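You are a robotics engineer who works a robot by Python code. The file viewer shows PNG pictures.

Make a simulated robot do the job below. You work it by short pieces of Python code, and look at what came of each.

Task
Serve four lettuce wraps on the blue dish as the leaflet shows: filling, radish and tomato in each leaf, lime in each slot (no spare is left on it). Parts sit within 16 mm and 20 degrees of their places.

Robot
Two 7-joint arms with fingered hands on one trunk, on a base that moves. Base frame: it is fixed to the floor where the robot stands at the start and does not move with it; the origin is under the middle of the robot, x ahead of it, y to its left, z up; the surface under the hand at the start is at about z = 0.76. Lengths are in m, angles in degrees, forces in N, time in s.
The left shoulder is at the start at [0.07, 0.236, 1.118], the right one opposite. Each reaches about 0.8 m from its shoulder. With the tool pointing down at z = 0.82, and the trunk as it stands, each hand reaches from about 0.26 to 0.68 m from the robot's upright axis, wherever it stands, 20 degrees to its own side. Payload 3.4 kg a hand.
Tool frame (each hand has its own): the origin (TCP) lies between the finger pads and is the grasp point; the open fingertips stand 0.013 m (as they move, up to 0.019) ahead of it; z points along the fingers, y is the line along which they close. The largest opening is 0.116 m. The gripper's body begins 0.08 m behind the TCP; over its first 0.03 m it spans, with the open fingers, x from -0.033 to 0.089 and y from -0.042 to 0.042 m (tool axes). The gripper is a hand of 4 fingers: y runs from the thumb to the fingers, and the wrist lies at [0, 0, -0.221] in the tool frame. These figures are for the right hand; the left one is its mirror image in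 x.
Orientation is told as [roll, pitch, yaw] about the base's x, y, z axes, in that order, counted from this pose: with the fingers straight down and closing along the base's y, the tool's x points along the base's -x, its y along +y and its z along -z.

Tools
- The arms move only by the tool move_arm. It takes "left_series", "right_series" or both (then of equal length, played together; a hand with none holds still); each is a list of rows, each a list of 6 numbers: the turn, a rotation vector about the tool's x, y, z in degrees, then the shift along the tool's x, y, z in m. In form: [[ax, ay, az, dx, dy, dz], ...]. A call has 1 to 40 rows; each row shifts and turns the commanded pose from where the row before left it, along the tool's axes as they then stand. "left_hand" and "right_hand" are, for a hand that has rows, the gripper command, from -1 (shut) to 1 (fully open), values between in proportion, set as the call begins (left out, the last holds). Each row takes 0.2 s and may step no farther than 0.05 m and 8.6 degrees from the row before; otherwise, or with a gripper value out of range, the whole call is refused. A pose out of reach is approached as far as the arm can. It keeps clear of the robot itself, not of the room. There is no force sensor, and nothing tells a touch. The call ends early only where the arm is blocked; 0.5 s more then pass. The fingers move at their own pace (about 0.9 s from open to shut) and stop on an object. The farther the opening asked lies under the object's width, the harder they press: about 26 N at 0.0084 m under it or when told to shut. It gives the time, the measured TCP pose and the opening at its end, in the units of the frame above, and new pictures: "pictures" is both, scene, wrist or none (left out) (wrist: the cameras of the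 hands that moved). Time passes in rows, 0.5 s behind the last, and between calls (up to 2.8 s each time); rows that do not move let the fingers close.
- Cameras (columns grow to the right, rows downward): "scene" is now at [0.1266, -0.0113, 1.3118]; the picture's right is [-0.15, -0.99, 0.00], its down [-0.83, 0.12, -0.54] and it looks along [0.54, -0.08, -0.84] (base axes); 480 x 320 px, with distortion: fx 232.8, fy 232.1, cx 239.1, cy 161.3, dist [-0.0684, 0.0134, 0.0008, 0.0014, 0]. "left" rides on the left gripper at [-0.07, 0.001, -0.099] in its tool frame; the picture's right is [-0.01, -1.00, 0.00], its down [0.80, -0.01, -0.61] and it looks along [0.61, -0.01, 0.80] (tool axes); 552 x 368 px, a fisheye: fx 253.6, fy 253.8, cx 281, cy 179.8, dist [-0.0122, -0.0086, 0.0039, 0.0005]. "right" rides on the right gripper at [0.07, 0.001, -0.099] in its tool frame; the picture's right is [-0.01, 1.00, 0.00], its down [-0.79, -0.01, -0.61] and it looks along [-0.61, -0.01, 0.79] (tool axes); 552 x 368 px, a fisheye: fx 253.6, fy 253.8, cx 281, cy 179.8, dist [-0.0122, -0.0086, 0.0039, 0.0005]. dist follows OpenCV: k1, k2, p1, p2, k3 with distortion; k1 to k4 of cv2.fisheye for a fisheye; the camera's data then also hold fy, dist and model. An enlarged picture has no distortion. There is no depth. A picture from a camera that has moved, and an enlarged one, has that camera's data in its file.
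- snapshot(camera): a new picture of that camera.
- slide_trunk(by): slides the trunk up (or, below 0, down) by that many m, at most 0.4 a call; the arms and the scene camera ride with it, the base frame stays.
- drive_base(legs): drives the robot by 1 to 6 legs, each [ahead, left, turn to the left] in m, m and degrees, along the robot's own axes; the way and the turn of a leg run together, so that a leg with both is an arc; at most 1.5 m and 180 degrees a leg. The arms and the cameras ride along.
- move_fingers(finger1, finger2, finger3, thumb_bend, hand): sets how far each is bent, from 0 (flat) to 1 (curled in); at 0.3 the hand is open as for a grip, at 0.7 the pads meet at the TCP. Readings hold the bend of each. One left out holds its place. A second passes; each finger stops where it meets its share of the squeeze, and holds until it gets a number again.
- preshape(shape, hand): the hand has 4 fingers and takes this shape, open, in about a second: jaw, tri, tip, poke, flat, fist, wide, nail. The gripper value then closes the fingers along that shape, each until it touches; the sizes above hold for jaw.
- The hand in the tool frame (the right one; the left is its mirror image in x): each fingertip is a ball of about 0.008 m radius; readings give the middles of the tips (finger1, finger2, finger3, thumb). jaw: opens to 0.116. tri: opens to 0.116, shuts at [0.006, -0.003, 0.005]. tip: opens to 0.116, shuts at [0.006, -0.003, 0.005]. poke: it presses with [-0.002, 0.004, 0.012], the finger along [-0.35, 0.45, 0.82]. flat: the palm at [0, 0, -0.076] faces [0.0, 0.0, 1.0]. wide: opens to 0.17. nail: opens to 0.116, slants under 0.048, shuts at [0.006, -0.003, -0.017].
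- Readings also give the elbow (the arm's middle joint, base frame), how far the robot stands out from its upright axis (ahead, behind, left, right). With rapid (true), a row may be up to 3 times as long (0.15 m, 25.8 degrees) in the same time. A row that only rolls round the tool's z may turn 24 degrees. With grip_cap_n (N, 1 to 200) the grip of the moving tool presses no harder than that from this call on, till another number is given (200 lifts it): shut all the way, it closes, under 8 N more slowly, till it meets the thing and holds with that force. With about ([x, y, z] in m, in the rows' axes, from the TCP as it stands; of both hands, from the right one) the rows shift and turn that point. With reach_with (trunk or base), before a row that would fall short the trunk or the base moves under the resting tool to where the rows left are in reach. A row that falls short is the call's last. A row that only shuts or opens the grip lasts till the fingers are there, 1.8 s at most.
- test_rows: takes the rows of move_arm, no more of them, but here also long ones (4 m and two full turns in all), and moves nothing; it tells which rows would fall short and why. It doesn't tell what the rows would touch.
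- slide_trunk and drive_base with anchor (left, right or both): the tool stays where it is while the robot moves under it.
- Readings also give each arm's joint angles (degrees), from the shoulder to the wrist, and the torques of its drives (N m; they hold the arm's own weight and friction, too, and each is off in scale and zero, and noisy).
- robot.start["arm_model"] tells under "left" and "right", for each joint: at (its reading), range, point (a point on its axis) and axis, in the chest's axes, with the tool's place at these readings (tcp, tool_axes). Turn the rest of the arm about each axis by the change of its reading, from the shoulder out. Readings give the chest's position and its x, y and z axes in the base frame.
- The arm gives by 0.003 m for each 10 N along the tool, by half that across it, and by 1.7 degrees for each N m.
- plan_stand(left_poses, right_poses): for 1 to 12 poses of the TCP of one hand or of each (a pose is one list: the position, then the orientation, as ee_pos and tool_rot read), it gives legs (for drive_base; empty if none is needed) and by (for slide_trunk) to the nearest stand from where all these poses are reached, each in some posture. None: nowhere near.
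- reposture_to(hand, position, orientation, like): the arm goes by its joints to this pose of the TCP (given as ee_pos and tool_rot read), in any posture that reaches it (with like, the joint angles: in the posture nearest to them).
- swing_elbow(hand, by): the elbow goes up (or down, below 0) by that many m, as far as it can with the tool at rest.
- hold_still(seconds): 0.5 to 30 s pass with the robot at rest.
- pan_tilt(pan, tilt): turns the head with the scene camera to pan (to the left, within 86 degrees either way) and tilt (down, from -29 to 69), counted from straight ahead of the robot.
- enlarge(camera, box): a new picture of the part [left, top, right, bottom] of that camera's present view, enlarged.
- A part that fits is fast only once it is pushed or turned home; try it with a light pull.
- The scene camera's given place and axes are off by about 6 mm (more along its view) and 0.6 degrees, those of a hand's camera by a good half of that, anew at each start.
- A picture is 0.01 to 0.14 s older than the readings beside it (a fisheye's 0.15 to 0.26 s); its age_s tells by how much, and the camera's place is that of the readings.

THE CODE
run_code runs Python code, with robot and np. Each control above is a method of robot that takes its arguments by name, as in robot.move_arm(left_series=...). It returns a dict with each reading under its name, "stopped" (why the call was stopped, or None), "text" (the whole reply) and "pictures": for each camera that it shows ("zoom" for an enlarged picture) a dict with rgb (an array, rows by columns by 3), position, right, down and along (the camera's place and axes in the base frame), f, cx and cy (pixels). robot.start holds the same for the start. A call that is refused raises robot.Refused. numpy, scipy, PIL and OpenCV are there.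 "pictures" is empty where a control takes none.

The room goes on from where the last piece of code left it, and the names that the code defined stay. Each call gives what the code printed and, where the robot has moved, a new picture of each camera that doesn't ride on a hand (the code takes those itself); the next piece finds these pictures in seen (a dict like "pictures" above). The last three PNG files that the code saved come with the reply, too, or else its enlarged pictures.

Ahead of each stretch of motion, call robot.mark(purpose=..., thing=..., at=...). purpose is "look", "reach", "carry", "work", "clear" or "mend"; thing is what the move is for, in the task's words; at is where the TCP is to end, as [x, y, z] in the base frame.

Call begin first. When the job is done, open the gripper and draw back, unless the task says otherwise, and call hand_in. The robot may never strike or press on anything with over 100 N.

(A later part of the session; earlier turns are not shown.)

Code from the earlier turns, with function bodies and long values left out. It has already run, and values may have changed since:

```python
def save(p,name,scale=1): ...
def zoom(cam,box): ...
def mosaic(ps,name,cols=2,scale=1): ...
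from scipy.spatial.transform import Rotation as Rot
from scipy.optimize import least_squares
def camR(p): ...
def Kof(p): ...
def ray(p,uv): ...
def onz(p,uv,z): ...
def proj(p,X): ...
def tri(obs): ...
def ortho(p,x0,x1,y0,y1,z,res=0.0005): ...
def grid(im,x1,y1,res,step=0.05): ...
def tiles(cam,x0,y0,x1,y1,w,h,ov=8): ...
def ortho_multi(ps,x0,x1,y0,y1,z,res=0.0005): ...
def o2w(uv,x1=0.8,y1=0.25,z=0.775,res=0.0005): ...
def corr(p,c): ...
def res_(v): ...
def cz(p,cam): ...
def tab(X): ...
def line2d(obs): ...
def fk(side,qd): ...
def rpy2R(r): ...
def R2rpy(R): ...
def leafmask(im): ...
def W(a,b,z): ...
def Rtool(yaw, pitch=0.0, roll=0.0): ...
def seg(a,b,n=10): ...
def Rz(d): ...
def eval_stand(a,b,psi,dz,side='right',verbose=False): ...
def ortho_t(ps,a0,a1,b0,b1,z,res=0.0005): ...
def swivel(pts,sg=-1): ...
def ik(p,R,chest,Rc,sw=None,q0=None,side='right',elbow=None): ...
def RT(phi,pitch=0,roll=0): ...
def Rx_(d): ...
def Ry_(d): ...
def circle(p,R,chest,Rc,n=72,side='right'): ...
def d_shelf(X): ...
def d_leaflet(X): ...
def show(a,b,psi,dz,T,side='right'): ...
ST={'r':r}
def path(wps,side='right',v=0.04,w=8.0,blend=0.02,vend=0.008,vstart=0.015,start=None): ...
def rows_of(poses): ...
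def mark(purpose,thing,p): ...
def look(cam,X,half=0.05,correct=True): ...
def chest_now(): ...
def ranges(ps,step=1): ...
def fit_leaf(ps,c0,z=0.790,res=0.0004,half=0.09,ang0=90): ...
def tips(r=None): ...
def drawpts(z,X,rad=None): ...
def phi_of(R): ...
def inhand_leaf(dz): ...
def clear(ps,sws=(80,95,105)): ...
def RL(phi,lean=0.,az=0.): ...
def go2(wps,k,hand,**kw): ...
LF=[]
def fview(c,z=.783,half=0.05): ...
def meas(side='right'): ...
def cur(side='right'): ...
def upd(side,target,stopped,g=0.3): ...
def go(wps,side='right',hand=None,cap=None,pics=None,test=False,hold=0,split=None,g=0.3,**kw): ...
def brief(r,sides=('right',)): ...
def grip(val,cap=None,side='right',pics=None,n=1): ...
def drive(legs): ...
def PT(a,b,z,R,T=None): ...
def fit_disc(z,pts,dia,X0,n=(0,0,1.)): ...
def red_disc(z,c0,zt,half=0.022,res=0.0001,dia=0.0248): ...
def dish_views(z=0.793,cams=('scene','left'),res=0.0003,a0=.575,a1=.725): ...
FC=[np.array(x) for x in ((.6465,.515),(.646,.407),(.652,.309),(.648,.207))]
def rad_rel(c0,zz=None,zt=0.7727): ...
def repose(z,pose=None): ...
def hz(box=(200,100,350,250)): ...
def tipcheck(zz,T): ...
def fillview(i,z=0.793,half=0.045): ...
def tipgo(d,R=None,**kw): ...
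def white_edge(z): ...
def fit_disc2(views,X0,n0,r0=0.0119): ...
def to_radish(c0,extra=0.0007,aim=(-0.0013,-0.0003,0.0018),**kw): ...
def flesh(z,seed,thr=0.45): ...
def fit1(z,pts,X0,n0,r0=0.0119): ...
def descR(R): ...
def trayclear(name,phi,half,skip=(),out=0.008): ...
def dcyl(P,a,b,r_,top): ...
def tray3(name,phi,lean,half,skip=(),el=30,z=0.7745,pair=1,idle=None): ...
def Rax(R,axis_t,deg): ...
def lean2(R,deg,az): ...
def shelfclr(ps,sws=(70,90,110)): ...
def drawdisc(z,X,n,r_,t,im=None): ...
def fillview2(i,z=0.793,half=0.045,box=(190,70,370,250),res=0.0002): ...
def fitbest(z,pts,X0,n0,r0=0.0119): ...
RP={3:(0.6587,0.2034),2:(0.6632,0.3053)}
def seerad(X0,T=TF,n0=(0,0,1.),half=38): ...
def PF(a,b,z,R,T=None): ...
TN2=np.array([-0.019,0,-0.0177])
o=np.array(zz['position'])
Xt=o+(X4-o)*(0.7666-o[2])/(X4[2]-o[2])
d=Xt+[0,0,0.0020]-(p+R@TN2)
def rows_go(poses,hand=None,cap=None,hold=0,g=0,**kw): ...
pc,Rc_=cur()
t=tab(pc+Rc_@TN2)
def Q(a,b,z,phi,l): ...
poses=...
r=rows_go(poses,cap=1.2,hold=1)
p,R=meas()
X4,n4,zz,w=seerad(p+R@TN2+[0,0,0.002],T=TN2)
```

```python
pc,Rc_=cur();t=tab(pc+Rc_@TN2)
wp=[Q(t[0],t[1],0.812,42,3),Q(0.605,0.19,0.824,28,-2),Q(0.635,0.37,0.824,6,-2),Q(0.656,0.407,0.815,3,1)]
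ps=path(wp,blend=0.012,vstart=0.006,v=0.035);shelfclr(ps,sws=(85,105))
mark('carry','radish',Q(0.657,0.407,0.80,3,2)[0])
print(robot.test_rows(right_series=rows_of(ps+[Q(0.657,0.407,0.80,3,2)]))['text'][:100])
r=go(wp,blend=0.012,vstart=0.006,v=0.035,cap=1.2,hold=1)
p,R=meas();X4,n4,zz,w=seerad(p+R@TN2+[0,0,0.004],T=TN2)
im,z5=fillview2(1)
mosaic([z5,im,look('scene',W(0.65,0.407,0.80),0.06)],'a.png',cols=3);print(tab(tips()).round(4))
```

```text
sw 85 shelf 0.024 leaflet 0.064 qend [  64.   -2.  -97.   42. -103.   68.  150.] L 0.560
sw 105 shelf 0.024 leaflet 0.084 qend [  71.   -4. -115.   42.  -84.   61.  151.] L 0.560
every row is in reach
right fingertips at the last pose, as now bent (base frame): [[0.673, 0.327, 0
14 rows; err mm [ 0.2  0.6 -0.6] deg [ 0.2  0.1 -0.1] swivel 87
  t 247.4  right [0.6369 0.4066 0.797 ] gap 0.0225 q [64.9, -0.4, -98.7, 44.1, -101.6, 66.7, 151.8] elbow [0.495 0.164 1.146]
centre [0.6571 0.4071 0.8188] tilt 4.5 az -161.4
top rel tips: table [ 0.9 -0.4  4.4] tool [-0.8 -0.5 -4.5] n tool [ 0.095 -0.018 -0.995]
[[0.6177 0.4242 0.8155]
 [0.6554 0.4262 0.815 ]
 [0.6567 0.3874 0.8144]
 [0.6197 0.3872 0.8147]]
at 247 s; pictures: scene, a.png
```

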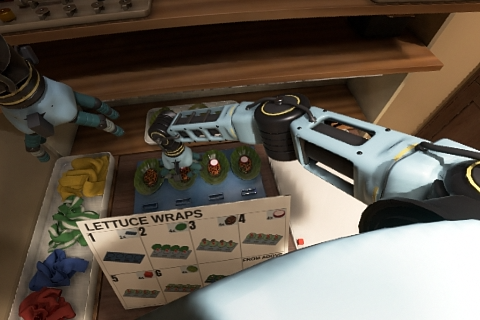

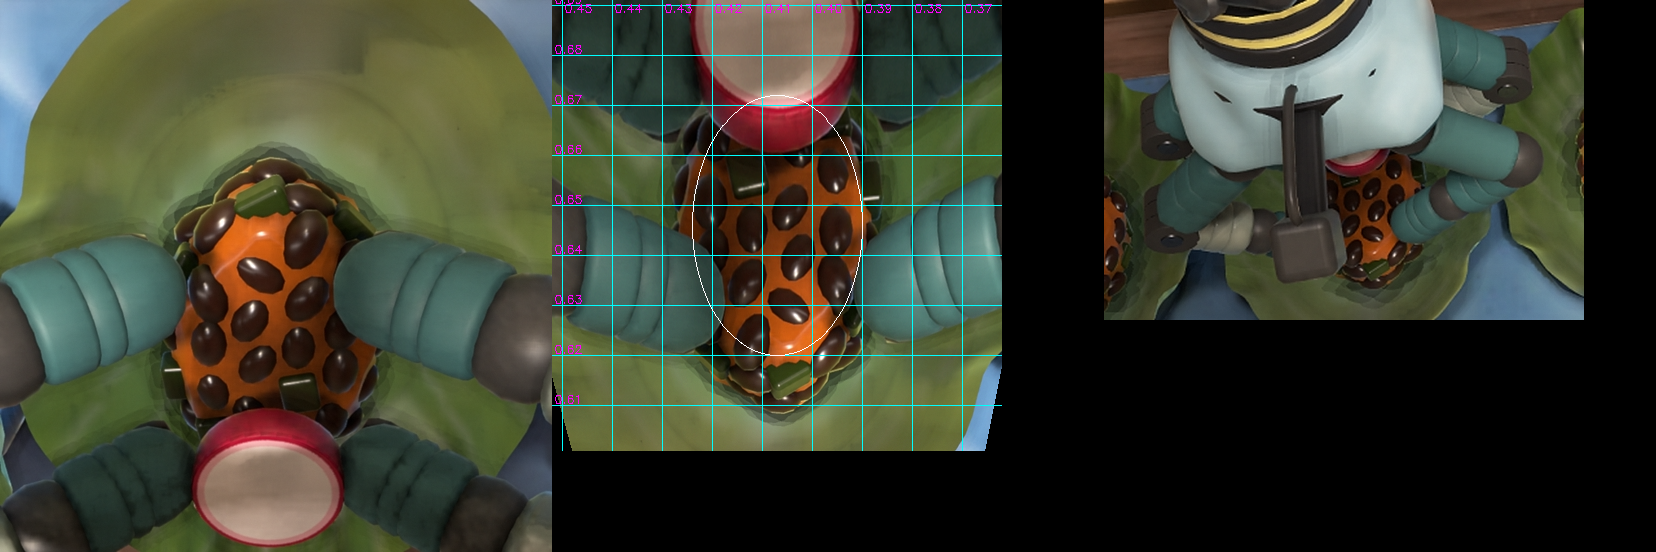

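```python
pc,Rc_=cur();t=tab(pc+Rc_@TN2)
r=go([Q(t[0],t[1]+0.0003,t[2]-0.0155,3,2.5)],v=0.008,vstart=0.004,vend=0.002,cap=1.2,hold=1,g=0)
p,R=meas();X4,n4,zz,w=seerad(p+R@TN2+[0,0,0.004],T=TN2);print(r['right_fingertips'])
im,z5=fillview2(1)
mosaic([z5,im,look('left',W(0.65,0.407,0.80),0.06)],'a.png',cols=3);print(tab(tips()).round(4))
```

```text
4 rows; err mm [-0.8  0.4  2.5] deg [-0.  -0.2  0. ] swivel 86
  t 248.3  right [0.6356 0.4068 0.7849] gap 0.0223 q [62.9, -4.6, -97.9, 34.9, -99.9, 66.2, 146.2] elbow [0.486 0.182 1.139]
centre [0.6568 0.4066 0.8065] tilt 5.6 az -125.3
top rel tips: table [ 1.6 -1.2  4.7] tool [-1.3 -1.3 -4.7] n tool [ 0.101 -0.077 -0.992]
[[0.0186, 0.0186, -0.0181], [-0.0188, 0.0185, -0.0199], [-0.0185, -0.0201, -0.0178], [0.0185, -0.0184, -0.0174]]
[[0.6167 0.4244 0.8037]
 [0.6541 0.4263 0.804 ]
 [0.6558 0.3877 0.8019]
 [0.6188 0.3875 0.803 ]]
at 248 s; pictures: scene, a.png
```

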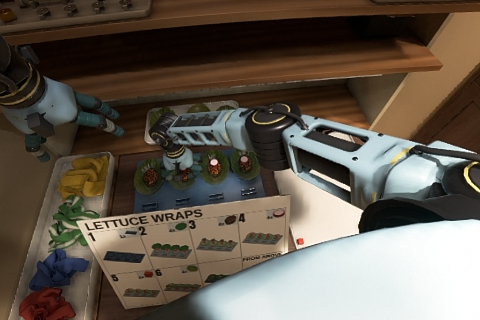

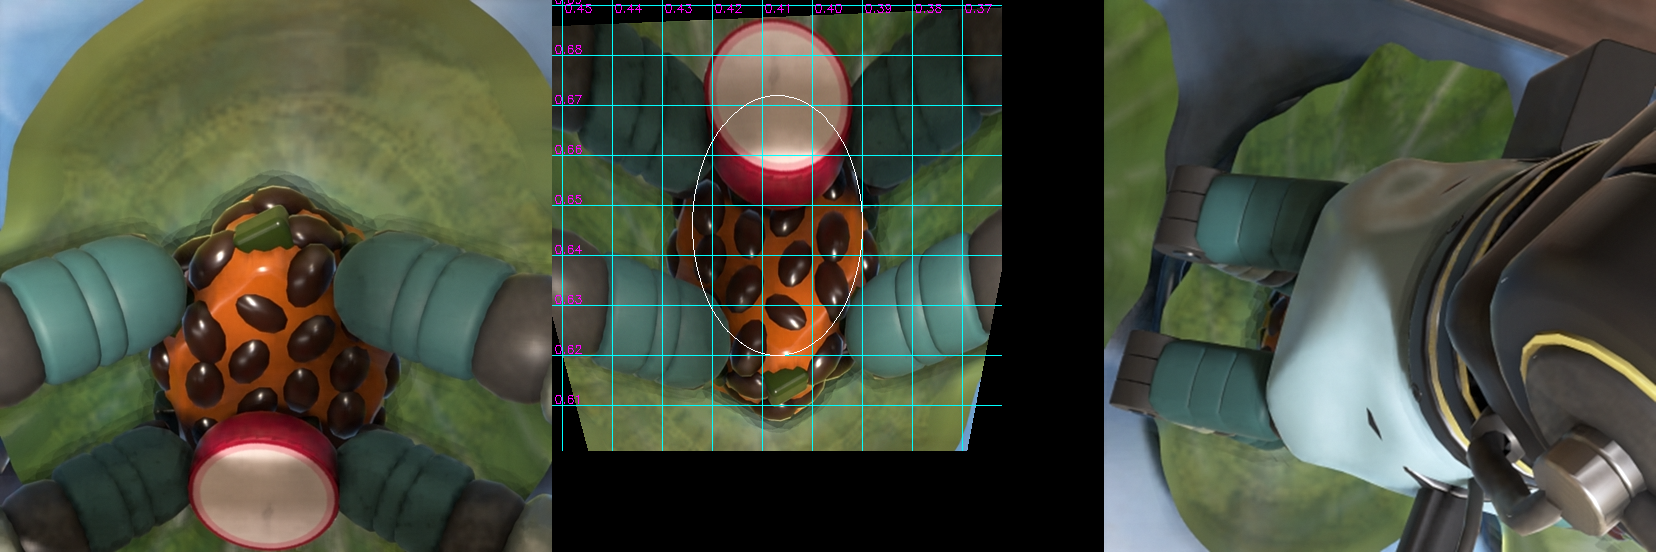

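```python
pc,Rc_=cur()
r=go([(pc+W(0.0005,0.0008,0.0015),Rc_)],cap=1.2,g=0)
print(r['right_fingertips'])
mark('clear','radish',pc+[0,0,0.025])
r=grip(-0.46,n=3)
p,R=meas();X4,n4,zz,w=seerad(X4-[0,0,0.004],T=TN2)
im,z5=fillview2(1)
mosaic([z5,im,look('scene',W(0.65,0.407,0.80),0.06)],'a.png',cols=3);print(tab(tips()).round(4))
```

```text
1 rows; err mm [-1.1 -0.1  0.8] deg [-0.  -0.3  0. ] swivel 86
  t 248.8  right [0.6357 0.4071 0.7847] gap 0.0223 q [62.9, -4.6, -97.9, 34.9, -100.0, 66.2, 146.3] elbow [0.486 0.182 1.139]
[[0.0186, 0.0186, -0.0181], [-0.0196, 0.0174, -0.0196], [-0.0185, -0.0201, -0.0178], [0.0185, -0.0184, -0.0174]]
  t 250.2  right [0.6375 0.4085 0.7867] gap 0.0313 q [63.1, -4.6, -97.8, 35.1, -99.9, 66.1, 146.3] elbow [0.487 0.184 1.141]
   tips [[0.0185, 0.0247, -0.0175], [-0.0191, 0.0252, -0.0172], [-0.0197, -0.0243, -0.0172], [0.0187, -0.0242, -0.0166]]
centre [0.562  0.4068 0.8964] tilt 44.8 az -0.0
top rel tips: table [-95.2  -2.6  92.8] tool [ 98.7   2.8 -89. ] n tool [-0.676 -0.033 -0.736]
[[0.6184 0.4322 0.805 ]
 [0.6559 0.4346 0.8033]
 [0.6591 0.3852 0.803 ]
 [0.6208 0.3833 0.8039]]
at 251 s; pictures: scene, a.png
```

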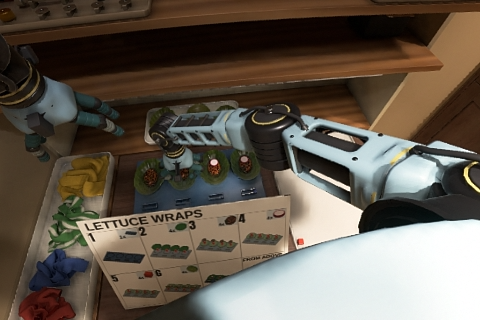

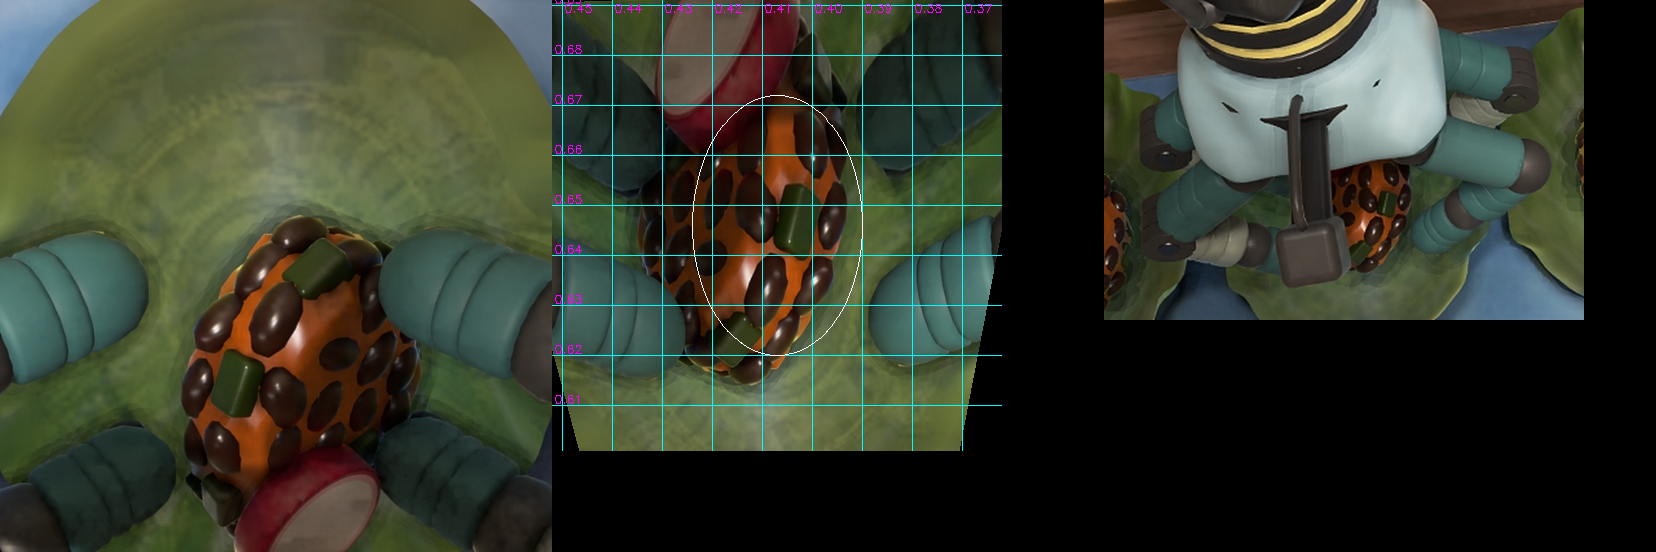

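```python
w=repose(robot.snapshot(camera='right')['pictures']['right'])
za=hz((220,120,380,280));zb=hz((250,200,330,280))
zs=look('scene',W(0.65,0.412,0.79),0.04);zl=look('left',W(0.65,0.412,0.79),0.07)
mosaic([w,za,zb,zs,zl,look('scene',W(0.65,0.412,0.79),0.12)],'a.png',cols=3)
print(ST['r']['right_joint torques'])
```

```text
[9.55, 0.21, 1.11, 0.28, 0.0, 0.75, -0.03]
at 251 s; pictures: a.png
```

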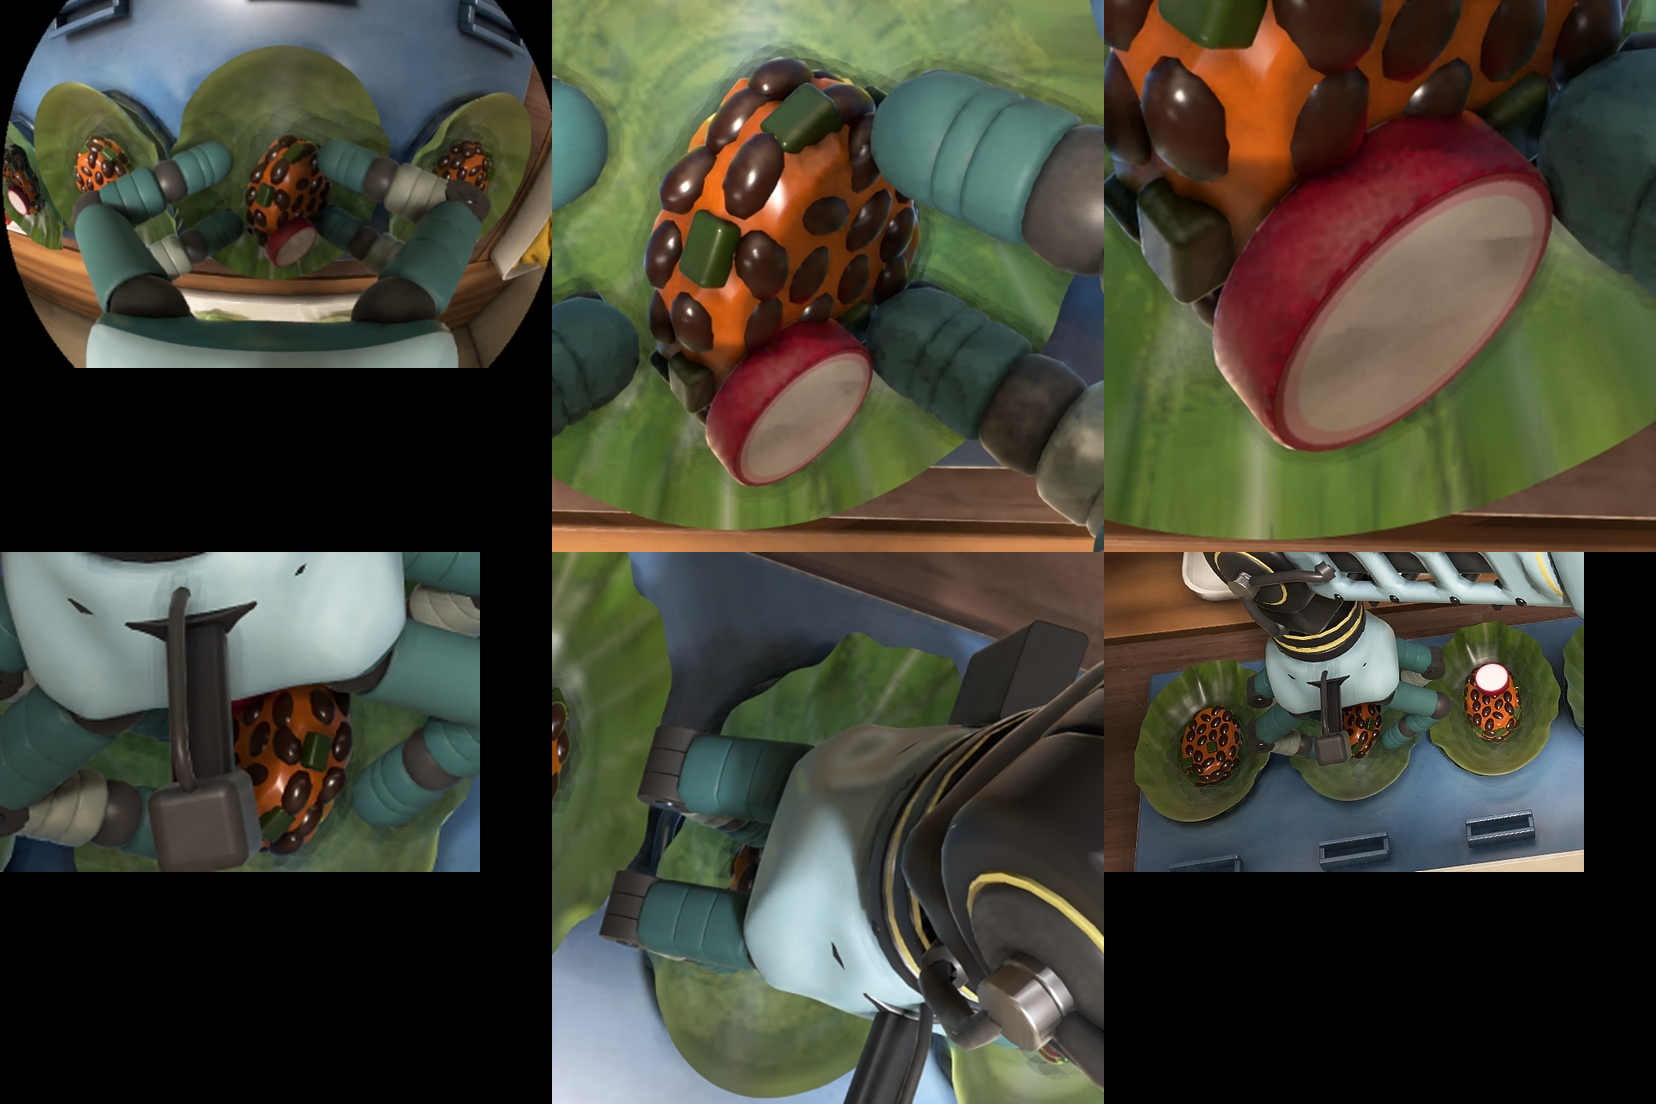

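```python
P=flesh(zb,(1405-1104,310),thr=0.5);X5,n5=fitbest(zb,P,W(0.66,0.417,0.806),W(0,0.55,0.83))
im=drawdisc(zb,X5,n5,0.0119,[(0,0.0119),(0.0073,0.0124)]);save({'rgb':im},'a.png')
T_=tips();p,R=meas()
for k in (0,1): 
    nail=T_[k]+R@[0,-0.0048,0.009];print(k,'ball above filling top plane',((T_[k]-X5)@n5+0.0073)*1000,'nail',((nail-X5)@n5+0.0073)*1000,'dist to slice centre',np.linalg.norm(T_[k]-(X5-0.0036*n5))*1000)
```

```text
centre [0.5601 0.4024 0.8913] tilt 33.9 az 90.0
0 ball above filling top plane -47.93837507780734 nail -58.04404727340461 dist to slice centre 106.54274678582271
1 ball above filling top plane -48.026360242162866 nail -58.13203243776013 dist to slice centre 132.61025795831011
at 251 s; pictures: a.png
```

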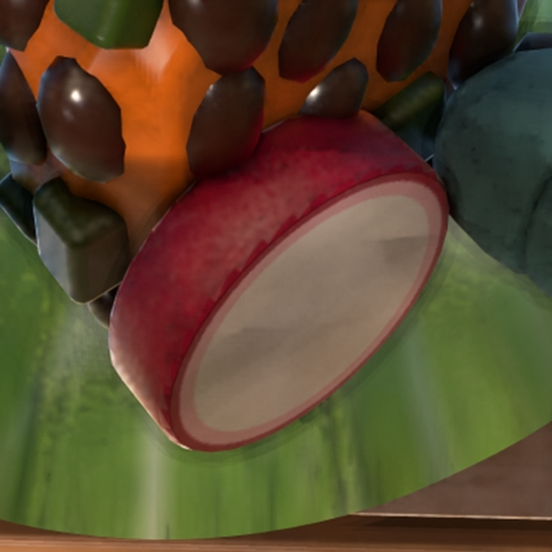

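```python
def fitimg(z,pts,X0,n0,r0=0.0119):
    """disc pose from outline points, residual in pixels (cannot collapse)"""
    n0=np.array(n0,float)/np.linalg.norm(n0);a=np.radians(np.arange(0,360,1.5))[:,None]
    from scipy.spatial import cKDTree
    def un(x): 
        u=np.cross(n0,[0.9,0.3,0.1]);u/=np.linalg.norm(u);v=np.cross(n0,u);Rm=Rot.from_rotvec(x[3]*u+x[4]*v)
        return x[:3],Rm.apply(n0),Rm.apply(u),Rm.apply(v)
    def f(x):
        X,n,u,v=un(x);C=proj(z,X+r0*(np.cos(a)*u+np.sin(a)*v));k=cKDTree(C).query(pts)[1]
        t=np.roll(C,-1,0)[k]-np.roll(C,1,0)[k];t/=np.linalg.norm(t,axis=1,keepdims=True);e=pts-C[k];return e[:,0]*t[:,1]-e[:,1]*t[:,0]
    o=np.array(z['position']);X0=o+ray(z,(pts.max(0)+pts.min(0))/2)[0]*np.linalg.norm(X0-o)
    so=least_squares(f,np.r_[X0,0,0],x_scale=[.003]*3+[.2]*2,loss='soft_l1',f_scale=2.);X,n,_,_=un(so.x);t=tab(n)
    print('centre',tab(X).round(4),'tilt %.1f az %.1f'%(np.degrees(np.arccos(t[2])),np.degrees(np.arctan2(t[1],t[0]))),'res px %.1f'%np.median(np.abs(so.fun)));return X,n
fitbest=fitimg
print(P.shape,P.min(0),P.max(0))
X5,n5=fitimg(zb,P,W(0.66,0.417,0.806),W(0,0.55,0.83))
im=drawdisc(zb,X5,n5,0.0119,[(0,0.0119),(0.0073,0.0124)]);save({'rgb':im},'a.png')
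for k in (0,1): 
    nail=T_[k]+R@[0,-0.0048,0.009];print(k,'ball above filling top plane',((T_[k]-X5)@n5+0.0073)*1000,'nail',((nail-X5)@n5+0.0073)*1000,'dist to slice centre',np.linalg.norm(T_[k]-(X5-0.0036*n5))*1000)
```

```text
(71, 2) [178.1348 180.1528] [449.864  445.8646]
centre [0.6597 0.4181 0.8144] tilt 36.7 az 85.2 res px 0.3
0 ball above filling top plane 6.108882948336609 nail -3.9634616505260154 dist to slice centre 44.59240149218672
1 ball above filling top plane 8.062931355536808 nail -2.009413243325815 dist to slice centre 20.69106071057817
at 251 s; pictures: a.png
```

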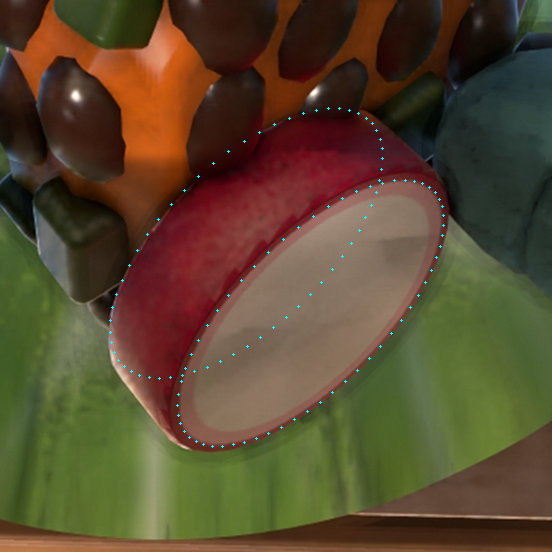

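```python
pc,Rc_=cur();p,R=meas();print(tab(pc-p))
mark('mend','filling 1, let it roll back',p+W(0,-0.007,0.001))
poses=[(p+W(0,-0.007*k/7,0.0002+0.001*k/7),Rc_) for k in range(1,8)]
r=rows_go(poses,hold=2)
print(r['right_fingertips'],r['right_joint torques'])
za=hz((220,120,380,280));im,z5=fillview2(1)
mosaic([za,im,look('scene',W(0.65,0.412,0.79),0.05)],'a.png',cols=3);print(tab(tips()).round(4))
```

```text
[-0.0005 -0.001  -0.0022]
9 rows; err mm [-1.4 -2.1 -0.6]
  t 253.0  right [0.6362 0.3994 0.7873] gap 0.0309 q [63.5, -2.1, -98.2, 39.3, -100.4, 66.7, 148.2] elbow [0.489 0.173 1.14 ]
[[0.0185, 0.0247, -0.0175], [-0.0189, 0.0244, -0.0174], [-0.0197, -0.0243, -0.0172], [0.0187, -0.0242, -0.0166]] [14.0, -2.13, 3.64, 0.71, 0.12, 0.09, -0.02]
[[0.6171 0.4232 0.8055]
 [0.6545 0.4249 0.8038]
 [0.6578 0.3763 0.8037]
 [0.6195 0.3744 0.8048]]
at 253 s; pictures: scene, a.png
```

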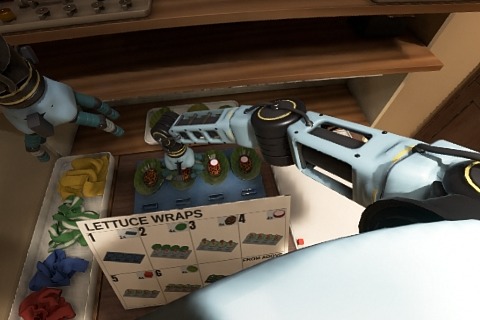

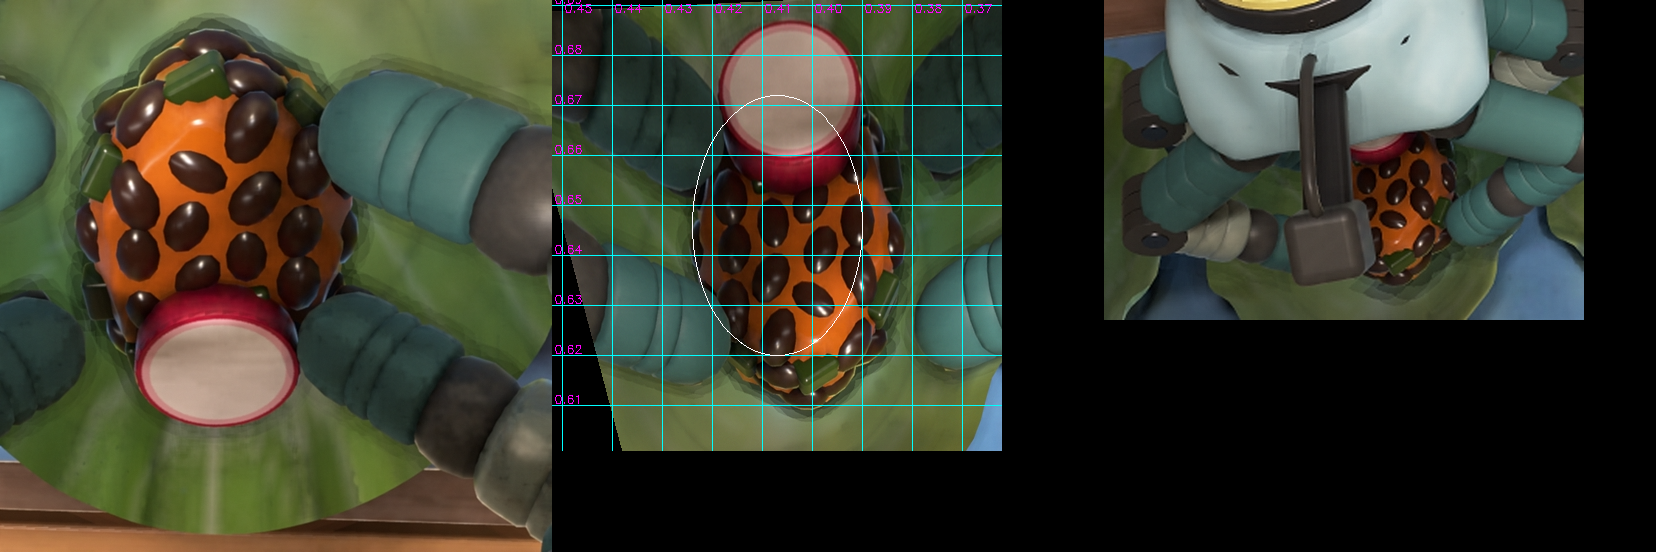

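```python
p,R=meas();X4,n4,zz,w=seerad(W(0.658,0.404,0.803),T=TN2)
pc,Rc_=cur();t=tab(p+R@TN2)
mark('clear','radish',p+[0,0,0.022])
poses=[(p+W(0,0.0005,0.002),Rc_),(p+W(0,0.0015,0.005),Rc_),(p+W(0,0.003,0.010),Rc_),(p+W(-0.002,0.004,0.018),Rc_),Q(t[0]-0.012,t[1]+0.004,0.828,5,-2)]
r=rows_go(poses,hold=1,g=0.3)
X4,n4,zz,w=seerad(X4,T=TN2)
c,ang,ax,iml=fit_leaf([w],LF[1],z=0.797);print(c,ang,ax)
im,z5=fillview2(1)
mosaic([z5,im,iml],'a.png',cols=3)
```

```text
centre [0.6625 0.4042 0.8028] tilt 0.9 az 78.5 res px 0.3
top rel tips: table [ 6.7  3.6 -1.4] tool [-6.9  3.3  1.1] n tool [ 0.038  0.012 -0.999]
6 rows; err mm [-1.2 -0.4  1.7]
  t 254.8  right [0.6244 0.4025 0.8113] gap 0.0309 q [67.2, 5.0, -101.0, 57.6, -105.6, 66.8, 159.4] elbow [0.508 0.141 1.156]
centre [0.6626 0.4052 0.8028] tilt 1.4 az 68.9 res px 0.3
top rel tips: table [ 19.9   1.  -26.8] tool [-19.   -0.6  27.5] n tool [-0.046  0.017 -0.999]
[0.6526 0.4201] 75.83158459109531 [0.0643 0.051 ]
at 255 s; pictures: scene, a.png
```

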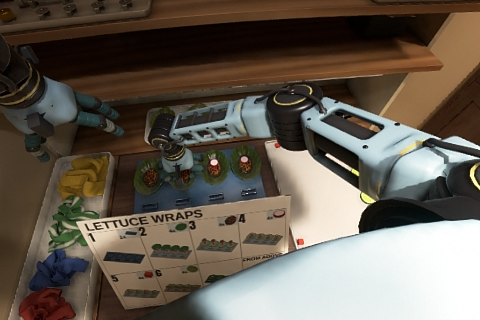

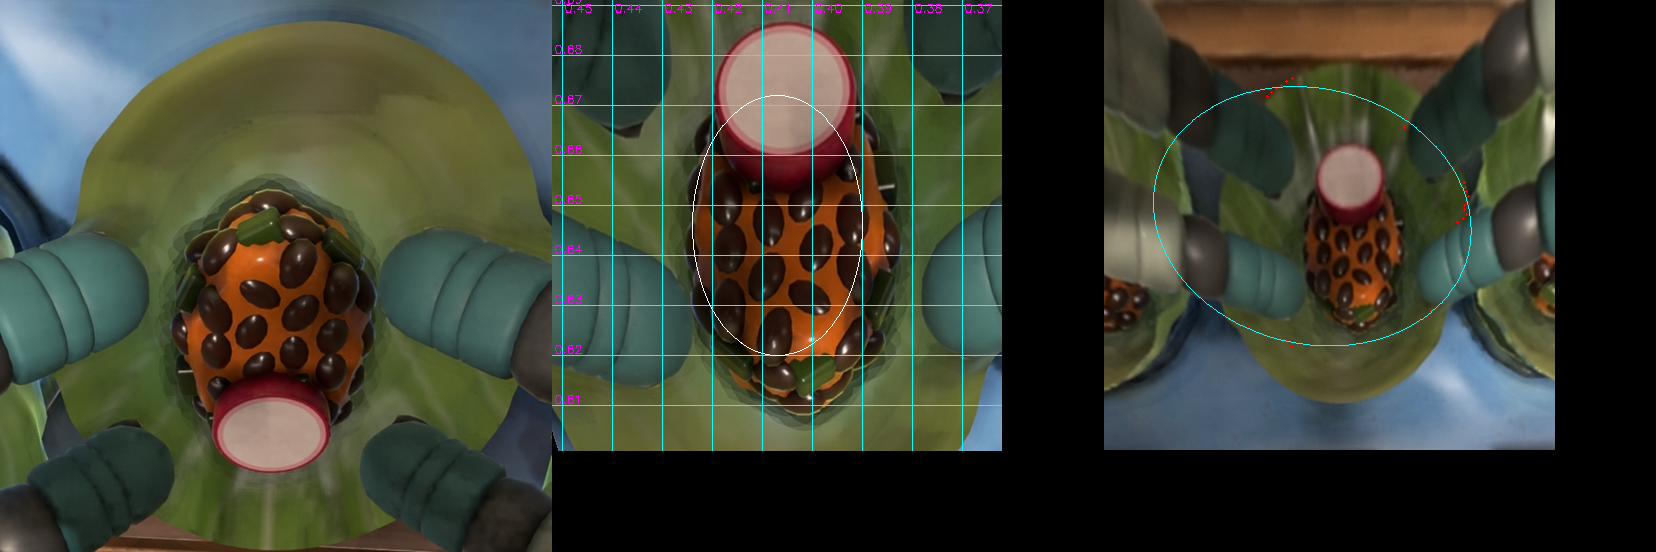

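```python
RP[1]=(0.6626,0.405);FC[1]=np.array([0.645,0.404])
TN=np.array([0.019,0,-0.0177])
Rr=RL(13,10.5,13)
wp=[PF(0.60,0.16,0.835,RL(8,4,8),TN2),PF(0.365,-0.155,0.815,Rr,TN),PF(0.348,-0.1755,0.790,Rr,TN)]
ps=go(wp,test=True,blend=0.015);shelfclr(ps,sws=(90,110))
mark('reach','radish',wp[-1][0]-[0,0,0.015])
r=go(wp,blend=0.015,hold=1,vstart=0.012,v=0.045)
X4,n4,zz,w=seerad(W(0.348,-0.1755,0.7727),T=TN,half=48)
im=grid(ortho_t([w],0.29,0.46,-0.25,-0.08,0.776,0.0003),0.46,-0.08,0.0003,0.01)
mosaic([w,im],'a.png',cols=2,scale=1.4);print(r['right_fingertips'],tab(tips()).round(4))
```

```text
20 rows: every row is in reach
sw 90 shelf 0.036 leaflet 0.067 qend [ -67.   19.   40.  111. -124.   54.   60.] L 0.375
sw 110 shelf 0.036 leaflet 0.067 qend [ -78.   33.   34.  111. -119.   40.   71.] L 0.375
19 rows; err mm [-1.8 -3.5 -1. ] deg [ 0.1  0.2 -0.1] swivel 159
  t 258.9  right [ 0.3676 -0.1741  0.7751] gap 0.031 q [61.1, 112.9, -138.7, 111.2, -150.7, 8.5, 136.8] elbow [ 0.254 -0.204  1.288]
centre [ 0.3477 -0.1775  0.7738] tilt 0.3 az 77.9 res px 0.3
top rel tips: table [  1.4   1.5 -15.3] tool [ 1.1  1.2 15.4] n tool [-0.181  0.007 -0.983]
[[0.0185, 0.0247, -0.0175], [-0.0189, 0.0244, -0.0174], [-0.0197, -0.0243, -0.0172], [0.0188, -0.0242, -0.0169]] [[ 0.3413 -0.1548  0.7891]
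 [ 0.3772 -0.1469  0.7956]
 [ 0.3889 -0.1942  0.7955]
 [ 0.352  -0.2025  0.7883]]
at 259 s; pictures: scene, a.png
```

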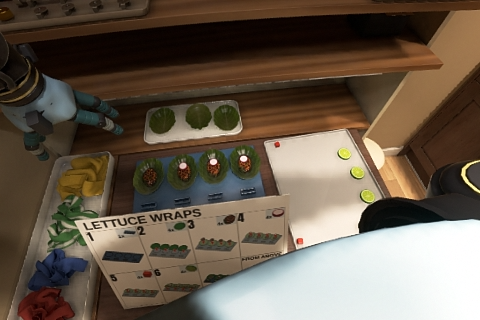

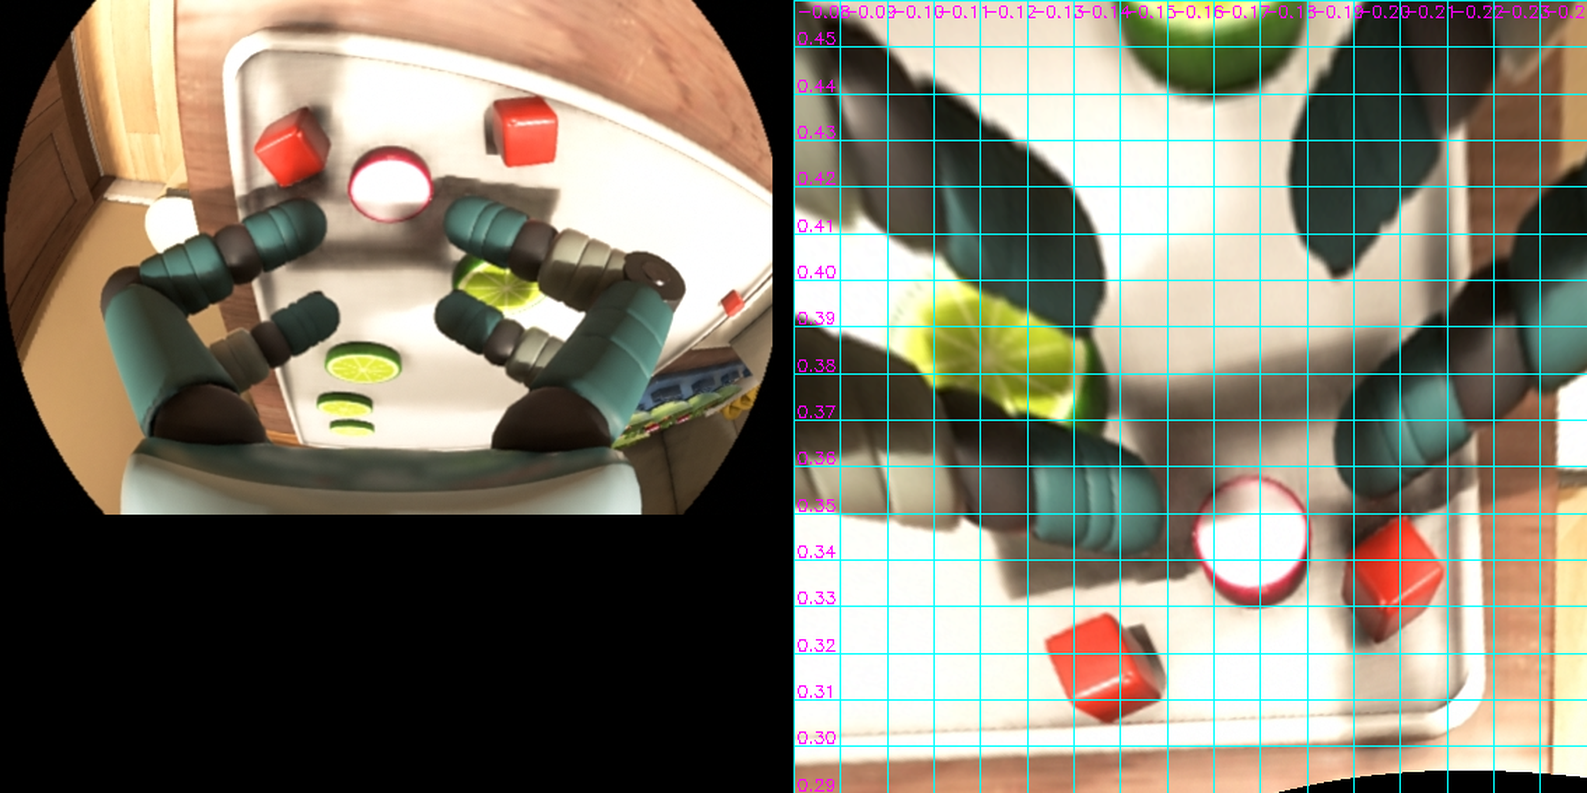

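```python
pc,Rc_=cur();p,R=meas();d=X4+[0,0,0.0022]-(p+R@TN);print(tab(d),tab(pc-p))
assert np.abs(d[:2]).max()<0.004 and -0.016<d[2]<0
Rr=RL(16,10.5,16);tc=pc+Rc_@TN
r=go([(tc+[d[0],d[1],d[2]+0.006]-Rr@TN,Rr),(tc+d-Rr@TN,Rr)],blend=0.003,v=0.007,w=3,vend=0.002,hold=1,g=0)
print(r['right_fingertips'],r['right_joint torques'])
X4,n4,zz,w=seerad(X4,T=TN,half=52)
mosaic([w,hz((180,80,380,260))],'a.png',cols=2);print(tab(tips()).round(4))
```

```text
[ 0.0014  0.0015 -0.0131] [0.0012 0.0025 0.0007]
4 rows; err mm [ 1.6 -2.4 -0.2] deg [-0.1  0.1 -0. ] swivel 158
  t 260.7  right [ 0.3715 -0.1714  0.7625] gap 0.0311 q [70.1, 111.6, -146.9, 108.2, -150.0, 8.6, 132.2] elbow [ 0.254 -0.207  1.274]
[[0.0185, 0.0247, -0.0175], [-0.0189, 0.0244, -0.0174], [-0.0197, -0.0243, -0.0172], [0.0188, -0.0242, -0.0169]] [-1.54, 3.37, 0.99, 1.31, 0.01, -0.12, 0.05]
centre [ 0.3508 -0.1763  0.7738] tilt 0.4 az 84.3 res px 0.3
top rel tips: table [ 0.3  1.  -2.7] tool [-0.1  0.9  2.8] n tool [-0.183  0.004 -0.983]
[[ 0.3442 -0.1535  0.7763]
 [ 0.3796 -0.1436  0.783 ]
 [ 0.3938 -0.1902  0.783 ]
 [ 0.3575 -0.2005  0.7758]]
at 261 s; pictures: scene, a.png
```

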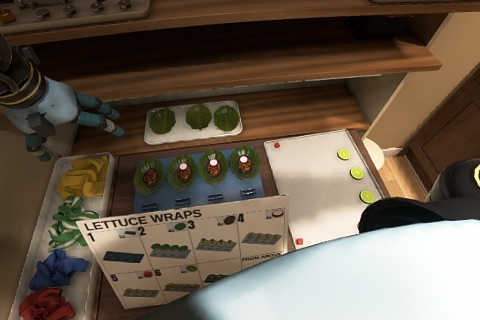

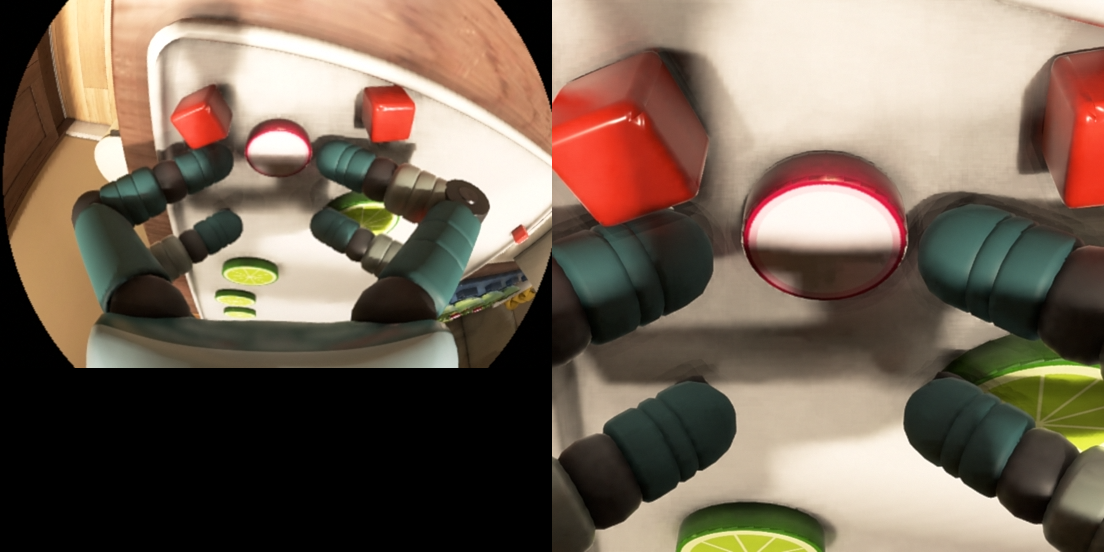

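```python
pc,Rc_=cur()
r=go([(pc+W(0,0.0005,-0.0014),Rc_)],hand=-0.67,cap=1.5,hold=4,g=0)
print(r['right_fingertips'],r['right_joint torques'])
X4,n4,zz,w=seerad(X4,T=TN,half=52)
im=grid(ortho_t([w],0.32,0.44,-0.25,-0.15,0.7736,0.0002),0.44,-0.15,0.0002,0.01)
mosaic([zz,im],'a.png',cols=2);print(tab(tips()).round(4))
```

```text
5 rows; err mm [ 0.4 -0.5  0. ] deg [-0.1  0.2  0.1] swivel 158
  t 261.8  right [ 0.3704 -0.169   0.7613] gap 0.0234 q [70.4, 111.4, -147.3, 108.2, -150.5, 8.8, 132.8] elbow [ 0.255 -0.206  1.273]
[[0.0188, 0.0206, -0.0175], [-0.0194, 0.0177, -0.0185], [-0.0193, -0.019, -0.0184], [0.0193, -0.0192, -0.0176]] [-1.51, 3.47, 1.22, 0.67, 0.08, 0.01, 0.01]
centre [ 0.3496 -0.1752  0.7728] tilt 0.8 az 150.8 res px 0.3
top rel tips: table [ 0.3 -0.2 -2.5] tool [ 0.2 -0.2  2.5] n tool [-0.169  0.008 -0.986]
[[ 0.3439 -0.1552  0.7751]
 [ 0.3806 -0.1476  0.7829]
 [ 0.3907 -0.1829  0.7829]
 [ 0.3544 -0.1936  0.7752]]
at 262 s; pictures: scene, a.png
```

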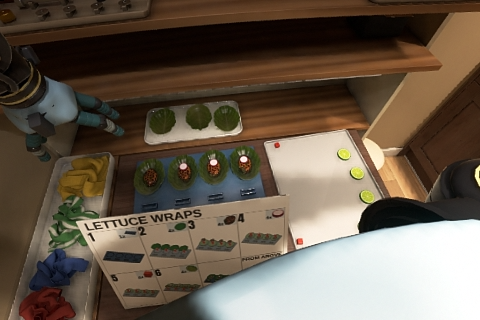

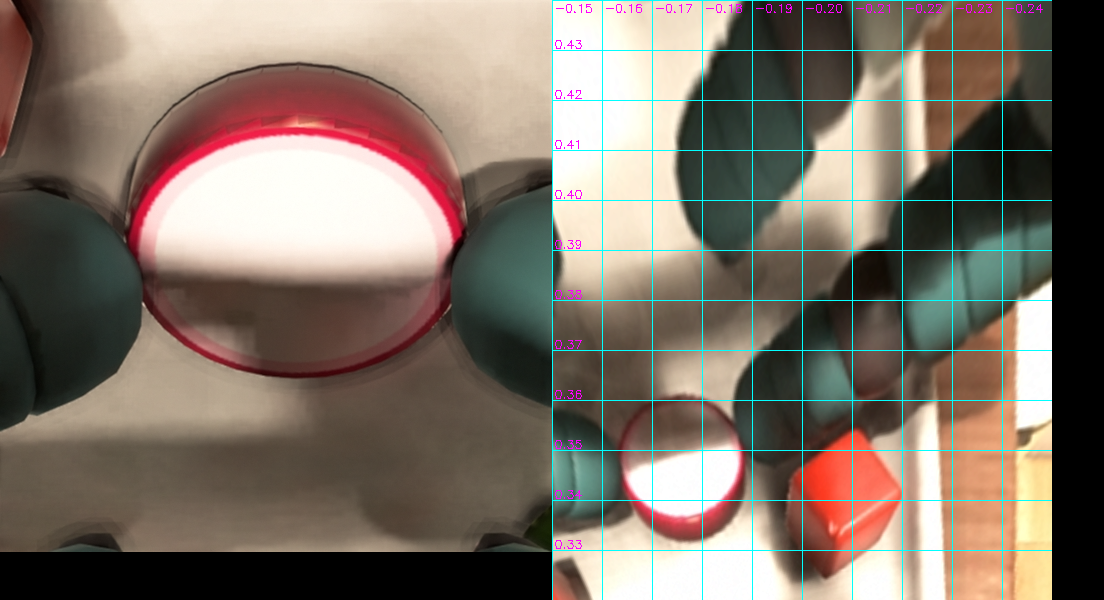

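```python
pc,Rc_=cur();t=tab(pc+Rc_@TN);print(t)
def QN(a,b,z,phi,l,az=None): return PF(a,b,z,RL(phi,l,phi if az is None else az),TN)
poses=[QN(t[0],t[1],t[2]+0.0025,16,10.5),QN(t[0]+0.001,t[1]-0.0005,t[2]+0.008,16,10.5),QN(0.359,-0.184,0.788,15,10.5),QN(0.369,-0.201,0.7895,13,10),QN(0.376,-0.216,0.789,11,10),QN(0.378,-0.222,0.786,10,10),QN(0.378,-0.222,0.782,10,9.5),QN(0.378,-0.222,0.7793,10,9)]
mark('carry','radish',poses[-1][0])
r=rows_go(poses,cap=1.2,hold=1)
print(r['right_fingertips'],r['right_joint torques'])
p,R=meas()
save(hz((180,80,380,260)),'a.png');print(tab(tips()).round(4))
X4,n4,zz,w=seerad(p+R@TN+[0,0,0.001],T=TN,half=52)
```

```text
[ 0.3489 -0.1745  0.7752]
9 rows; err mm [ 0.9 -0.2 -0.7]
  t 264.1  right [ 0.4001 -0.2185  0.7641] gap 0.0226 q [37.1, 101.5, -119.1, 98.9, -131.8, -0.5, 131.9] elbow [ 0.312 -0.2    1.283]
[[0.0188, 0.0206, -0.0175], [-0.0194, 0.0177, -0.0185], [-0.0193, -0.019, -0.0184], [0.0193, -0.0192, -0.0176]] [-0.1, 8.78, 0.45, -0.03, -0.02, -0.02, -0.02]
[[ 0.3755 -0.202   0.7785]
 [ 0.413  -0.1981  0.7854]
 [ 0.4194 -0.2343  0.7853]
 [ 0.3821 -0.2413  0.7785]]
centre [ 0.3788 -0.2226  0.7802] tilt 4.6 az 107.6 res px 0.3
top rel tips: table [-0.1 -0.2  1.5] tool [-0.1 -0.2 -1.5] n tool [-0.144  0.08  -0.986]
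at 264 s; pictures: scene, a.png
```

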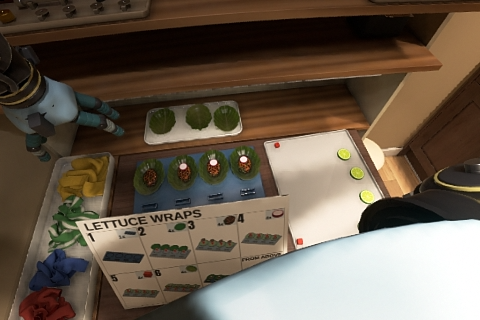

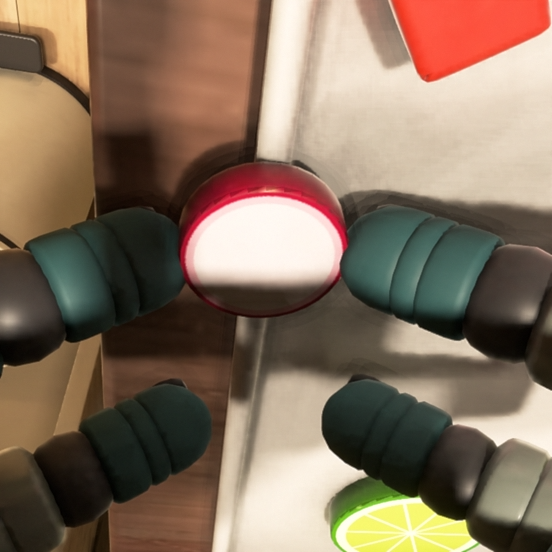

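```python
mark('carry','radish',QN(0.6615,0.515,0.805,15,9)[0])
wp=[QN(0.380,-0.220,0.806,10,9),QN(0.45,-0.10,0.832,5,9)]
r=go(wp,blend=0.012,vstart=0.008,vend=0.015,cap=1.2)
r=drive([[0,0,24]])
p,R=meas();descR(R);print(tab(p))
X4,n4,zz,w=seerad(p+R@TN+[0,0,0.001],T=TN,half=52)
for phi in (0,8,15,22):
    print(phi,end=' ');shelfclr([QN(0.6615,0.515,0.805,phi,9,15)],sws=(85,))
save(zz,'a.png')
```

```text
7 rows; err mm [ 1.4 -1.  -0.8] deg [-0.2 -0.2  0.5] swivel 138
  t 266.0  right [ 0.4728 -0.0991  0.8167] gap 0.0222 q [38.0, 104.6, -99.8, 121.8, -134.7, 27.6, 145.3] elbow [ 0.316 -0.2    1.299]
[0.1732, 0.2529, 32.5] [0.1374 0.278  1.2682]
  t 267.5  right [0.5982 0.0767 0.816 ] gap 0.0222 q [37.9, 104.6, -99.7, 121.7, -134.4, 27.7, 145.0] elbow [ 0.495 -0.082  1.296]
cam az -150 lean 9.1 az 29
[0.5982 0.0767 0.816 ]
centre [0.5793 0.0656 0.8319] tilt 2.8 az 116.4 res px 0.3
top rel tips: table [-0.2 -0.3  1.4] tool [ 0.1 -0.2 -1.5] n tool [-0.161  0.045 -0.986]
0 sw 85 shelf 0.022 leaflet 0.106 qend [  61.   20.  -89.   52. -116.   62.  171.] L 0.543
8 sw 85 shelf 0.022 leaflet 0.105 qend [  61.   19.  -89.   51. -116.   62.  163.] L 0.545
15 sw 85 shelf 0.023 leaflet 0.104 qend [  61.   18.  -90.   51. -116.   62.  155.] L 0.546
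22 sw 85 shelf 0.023 leaflet 0.103 qend [  61.   18.  -90.   50. -115.   62.  148.] L 0.547
at 268 s; pictures: scene, a.png
```

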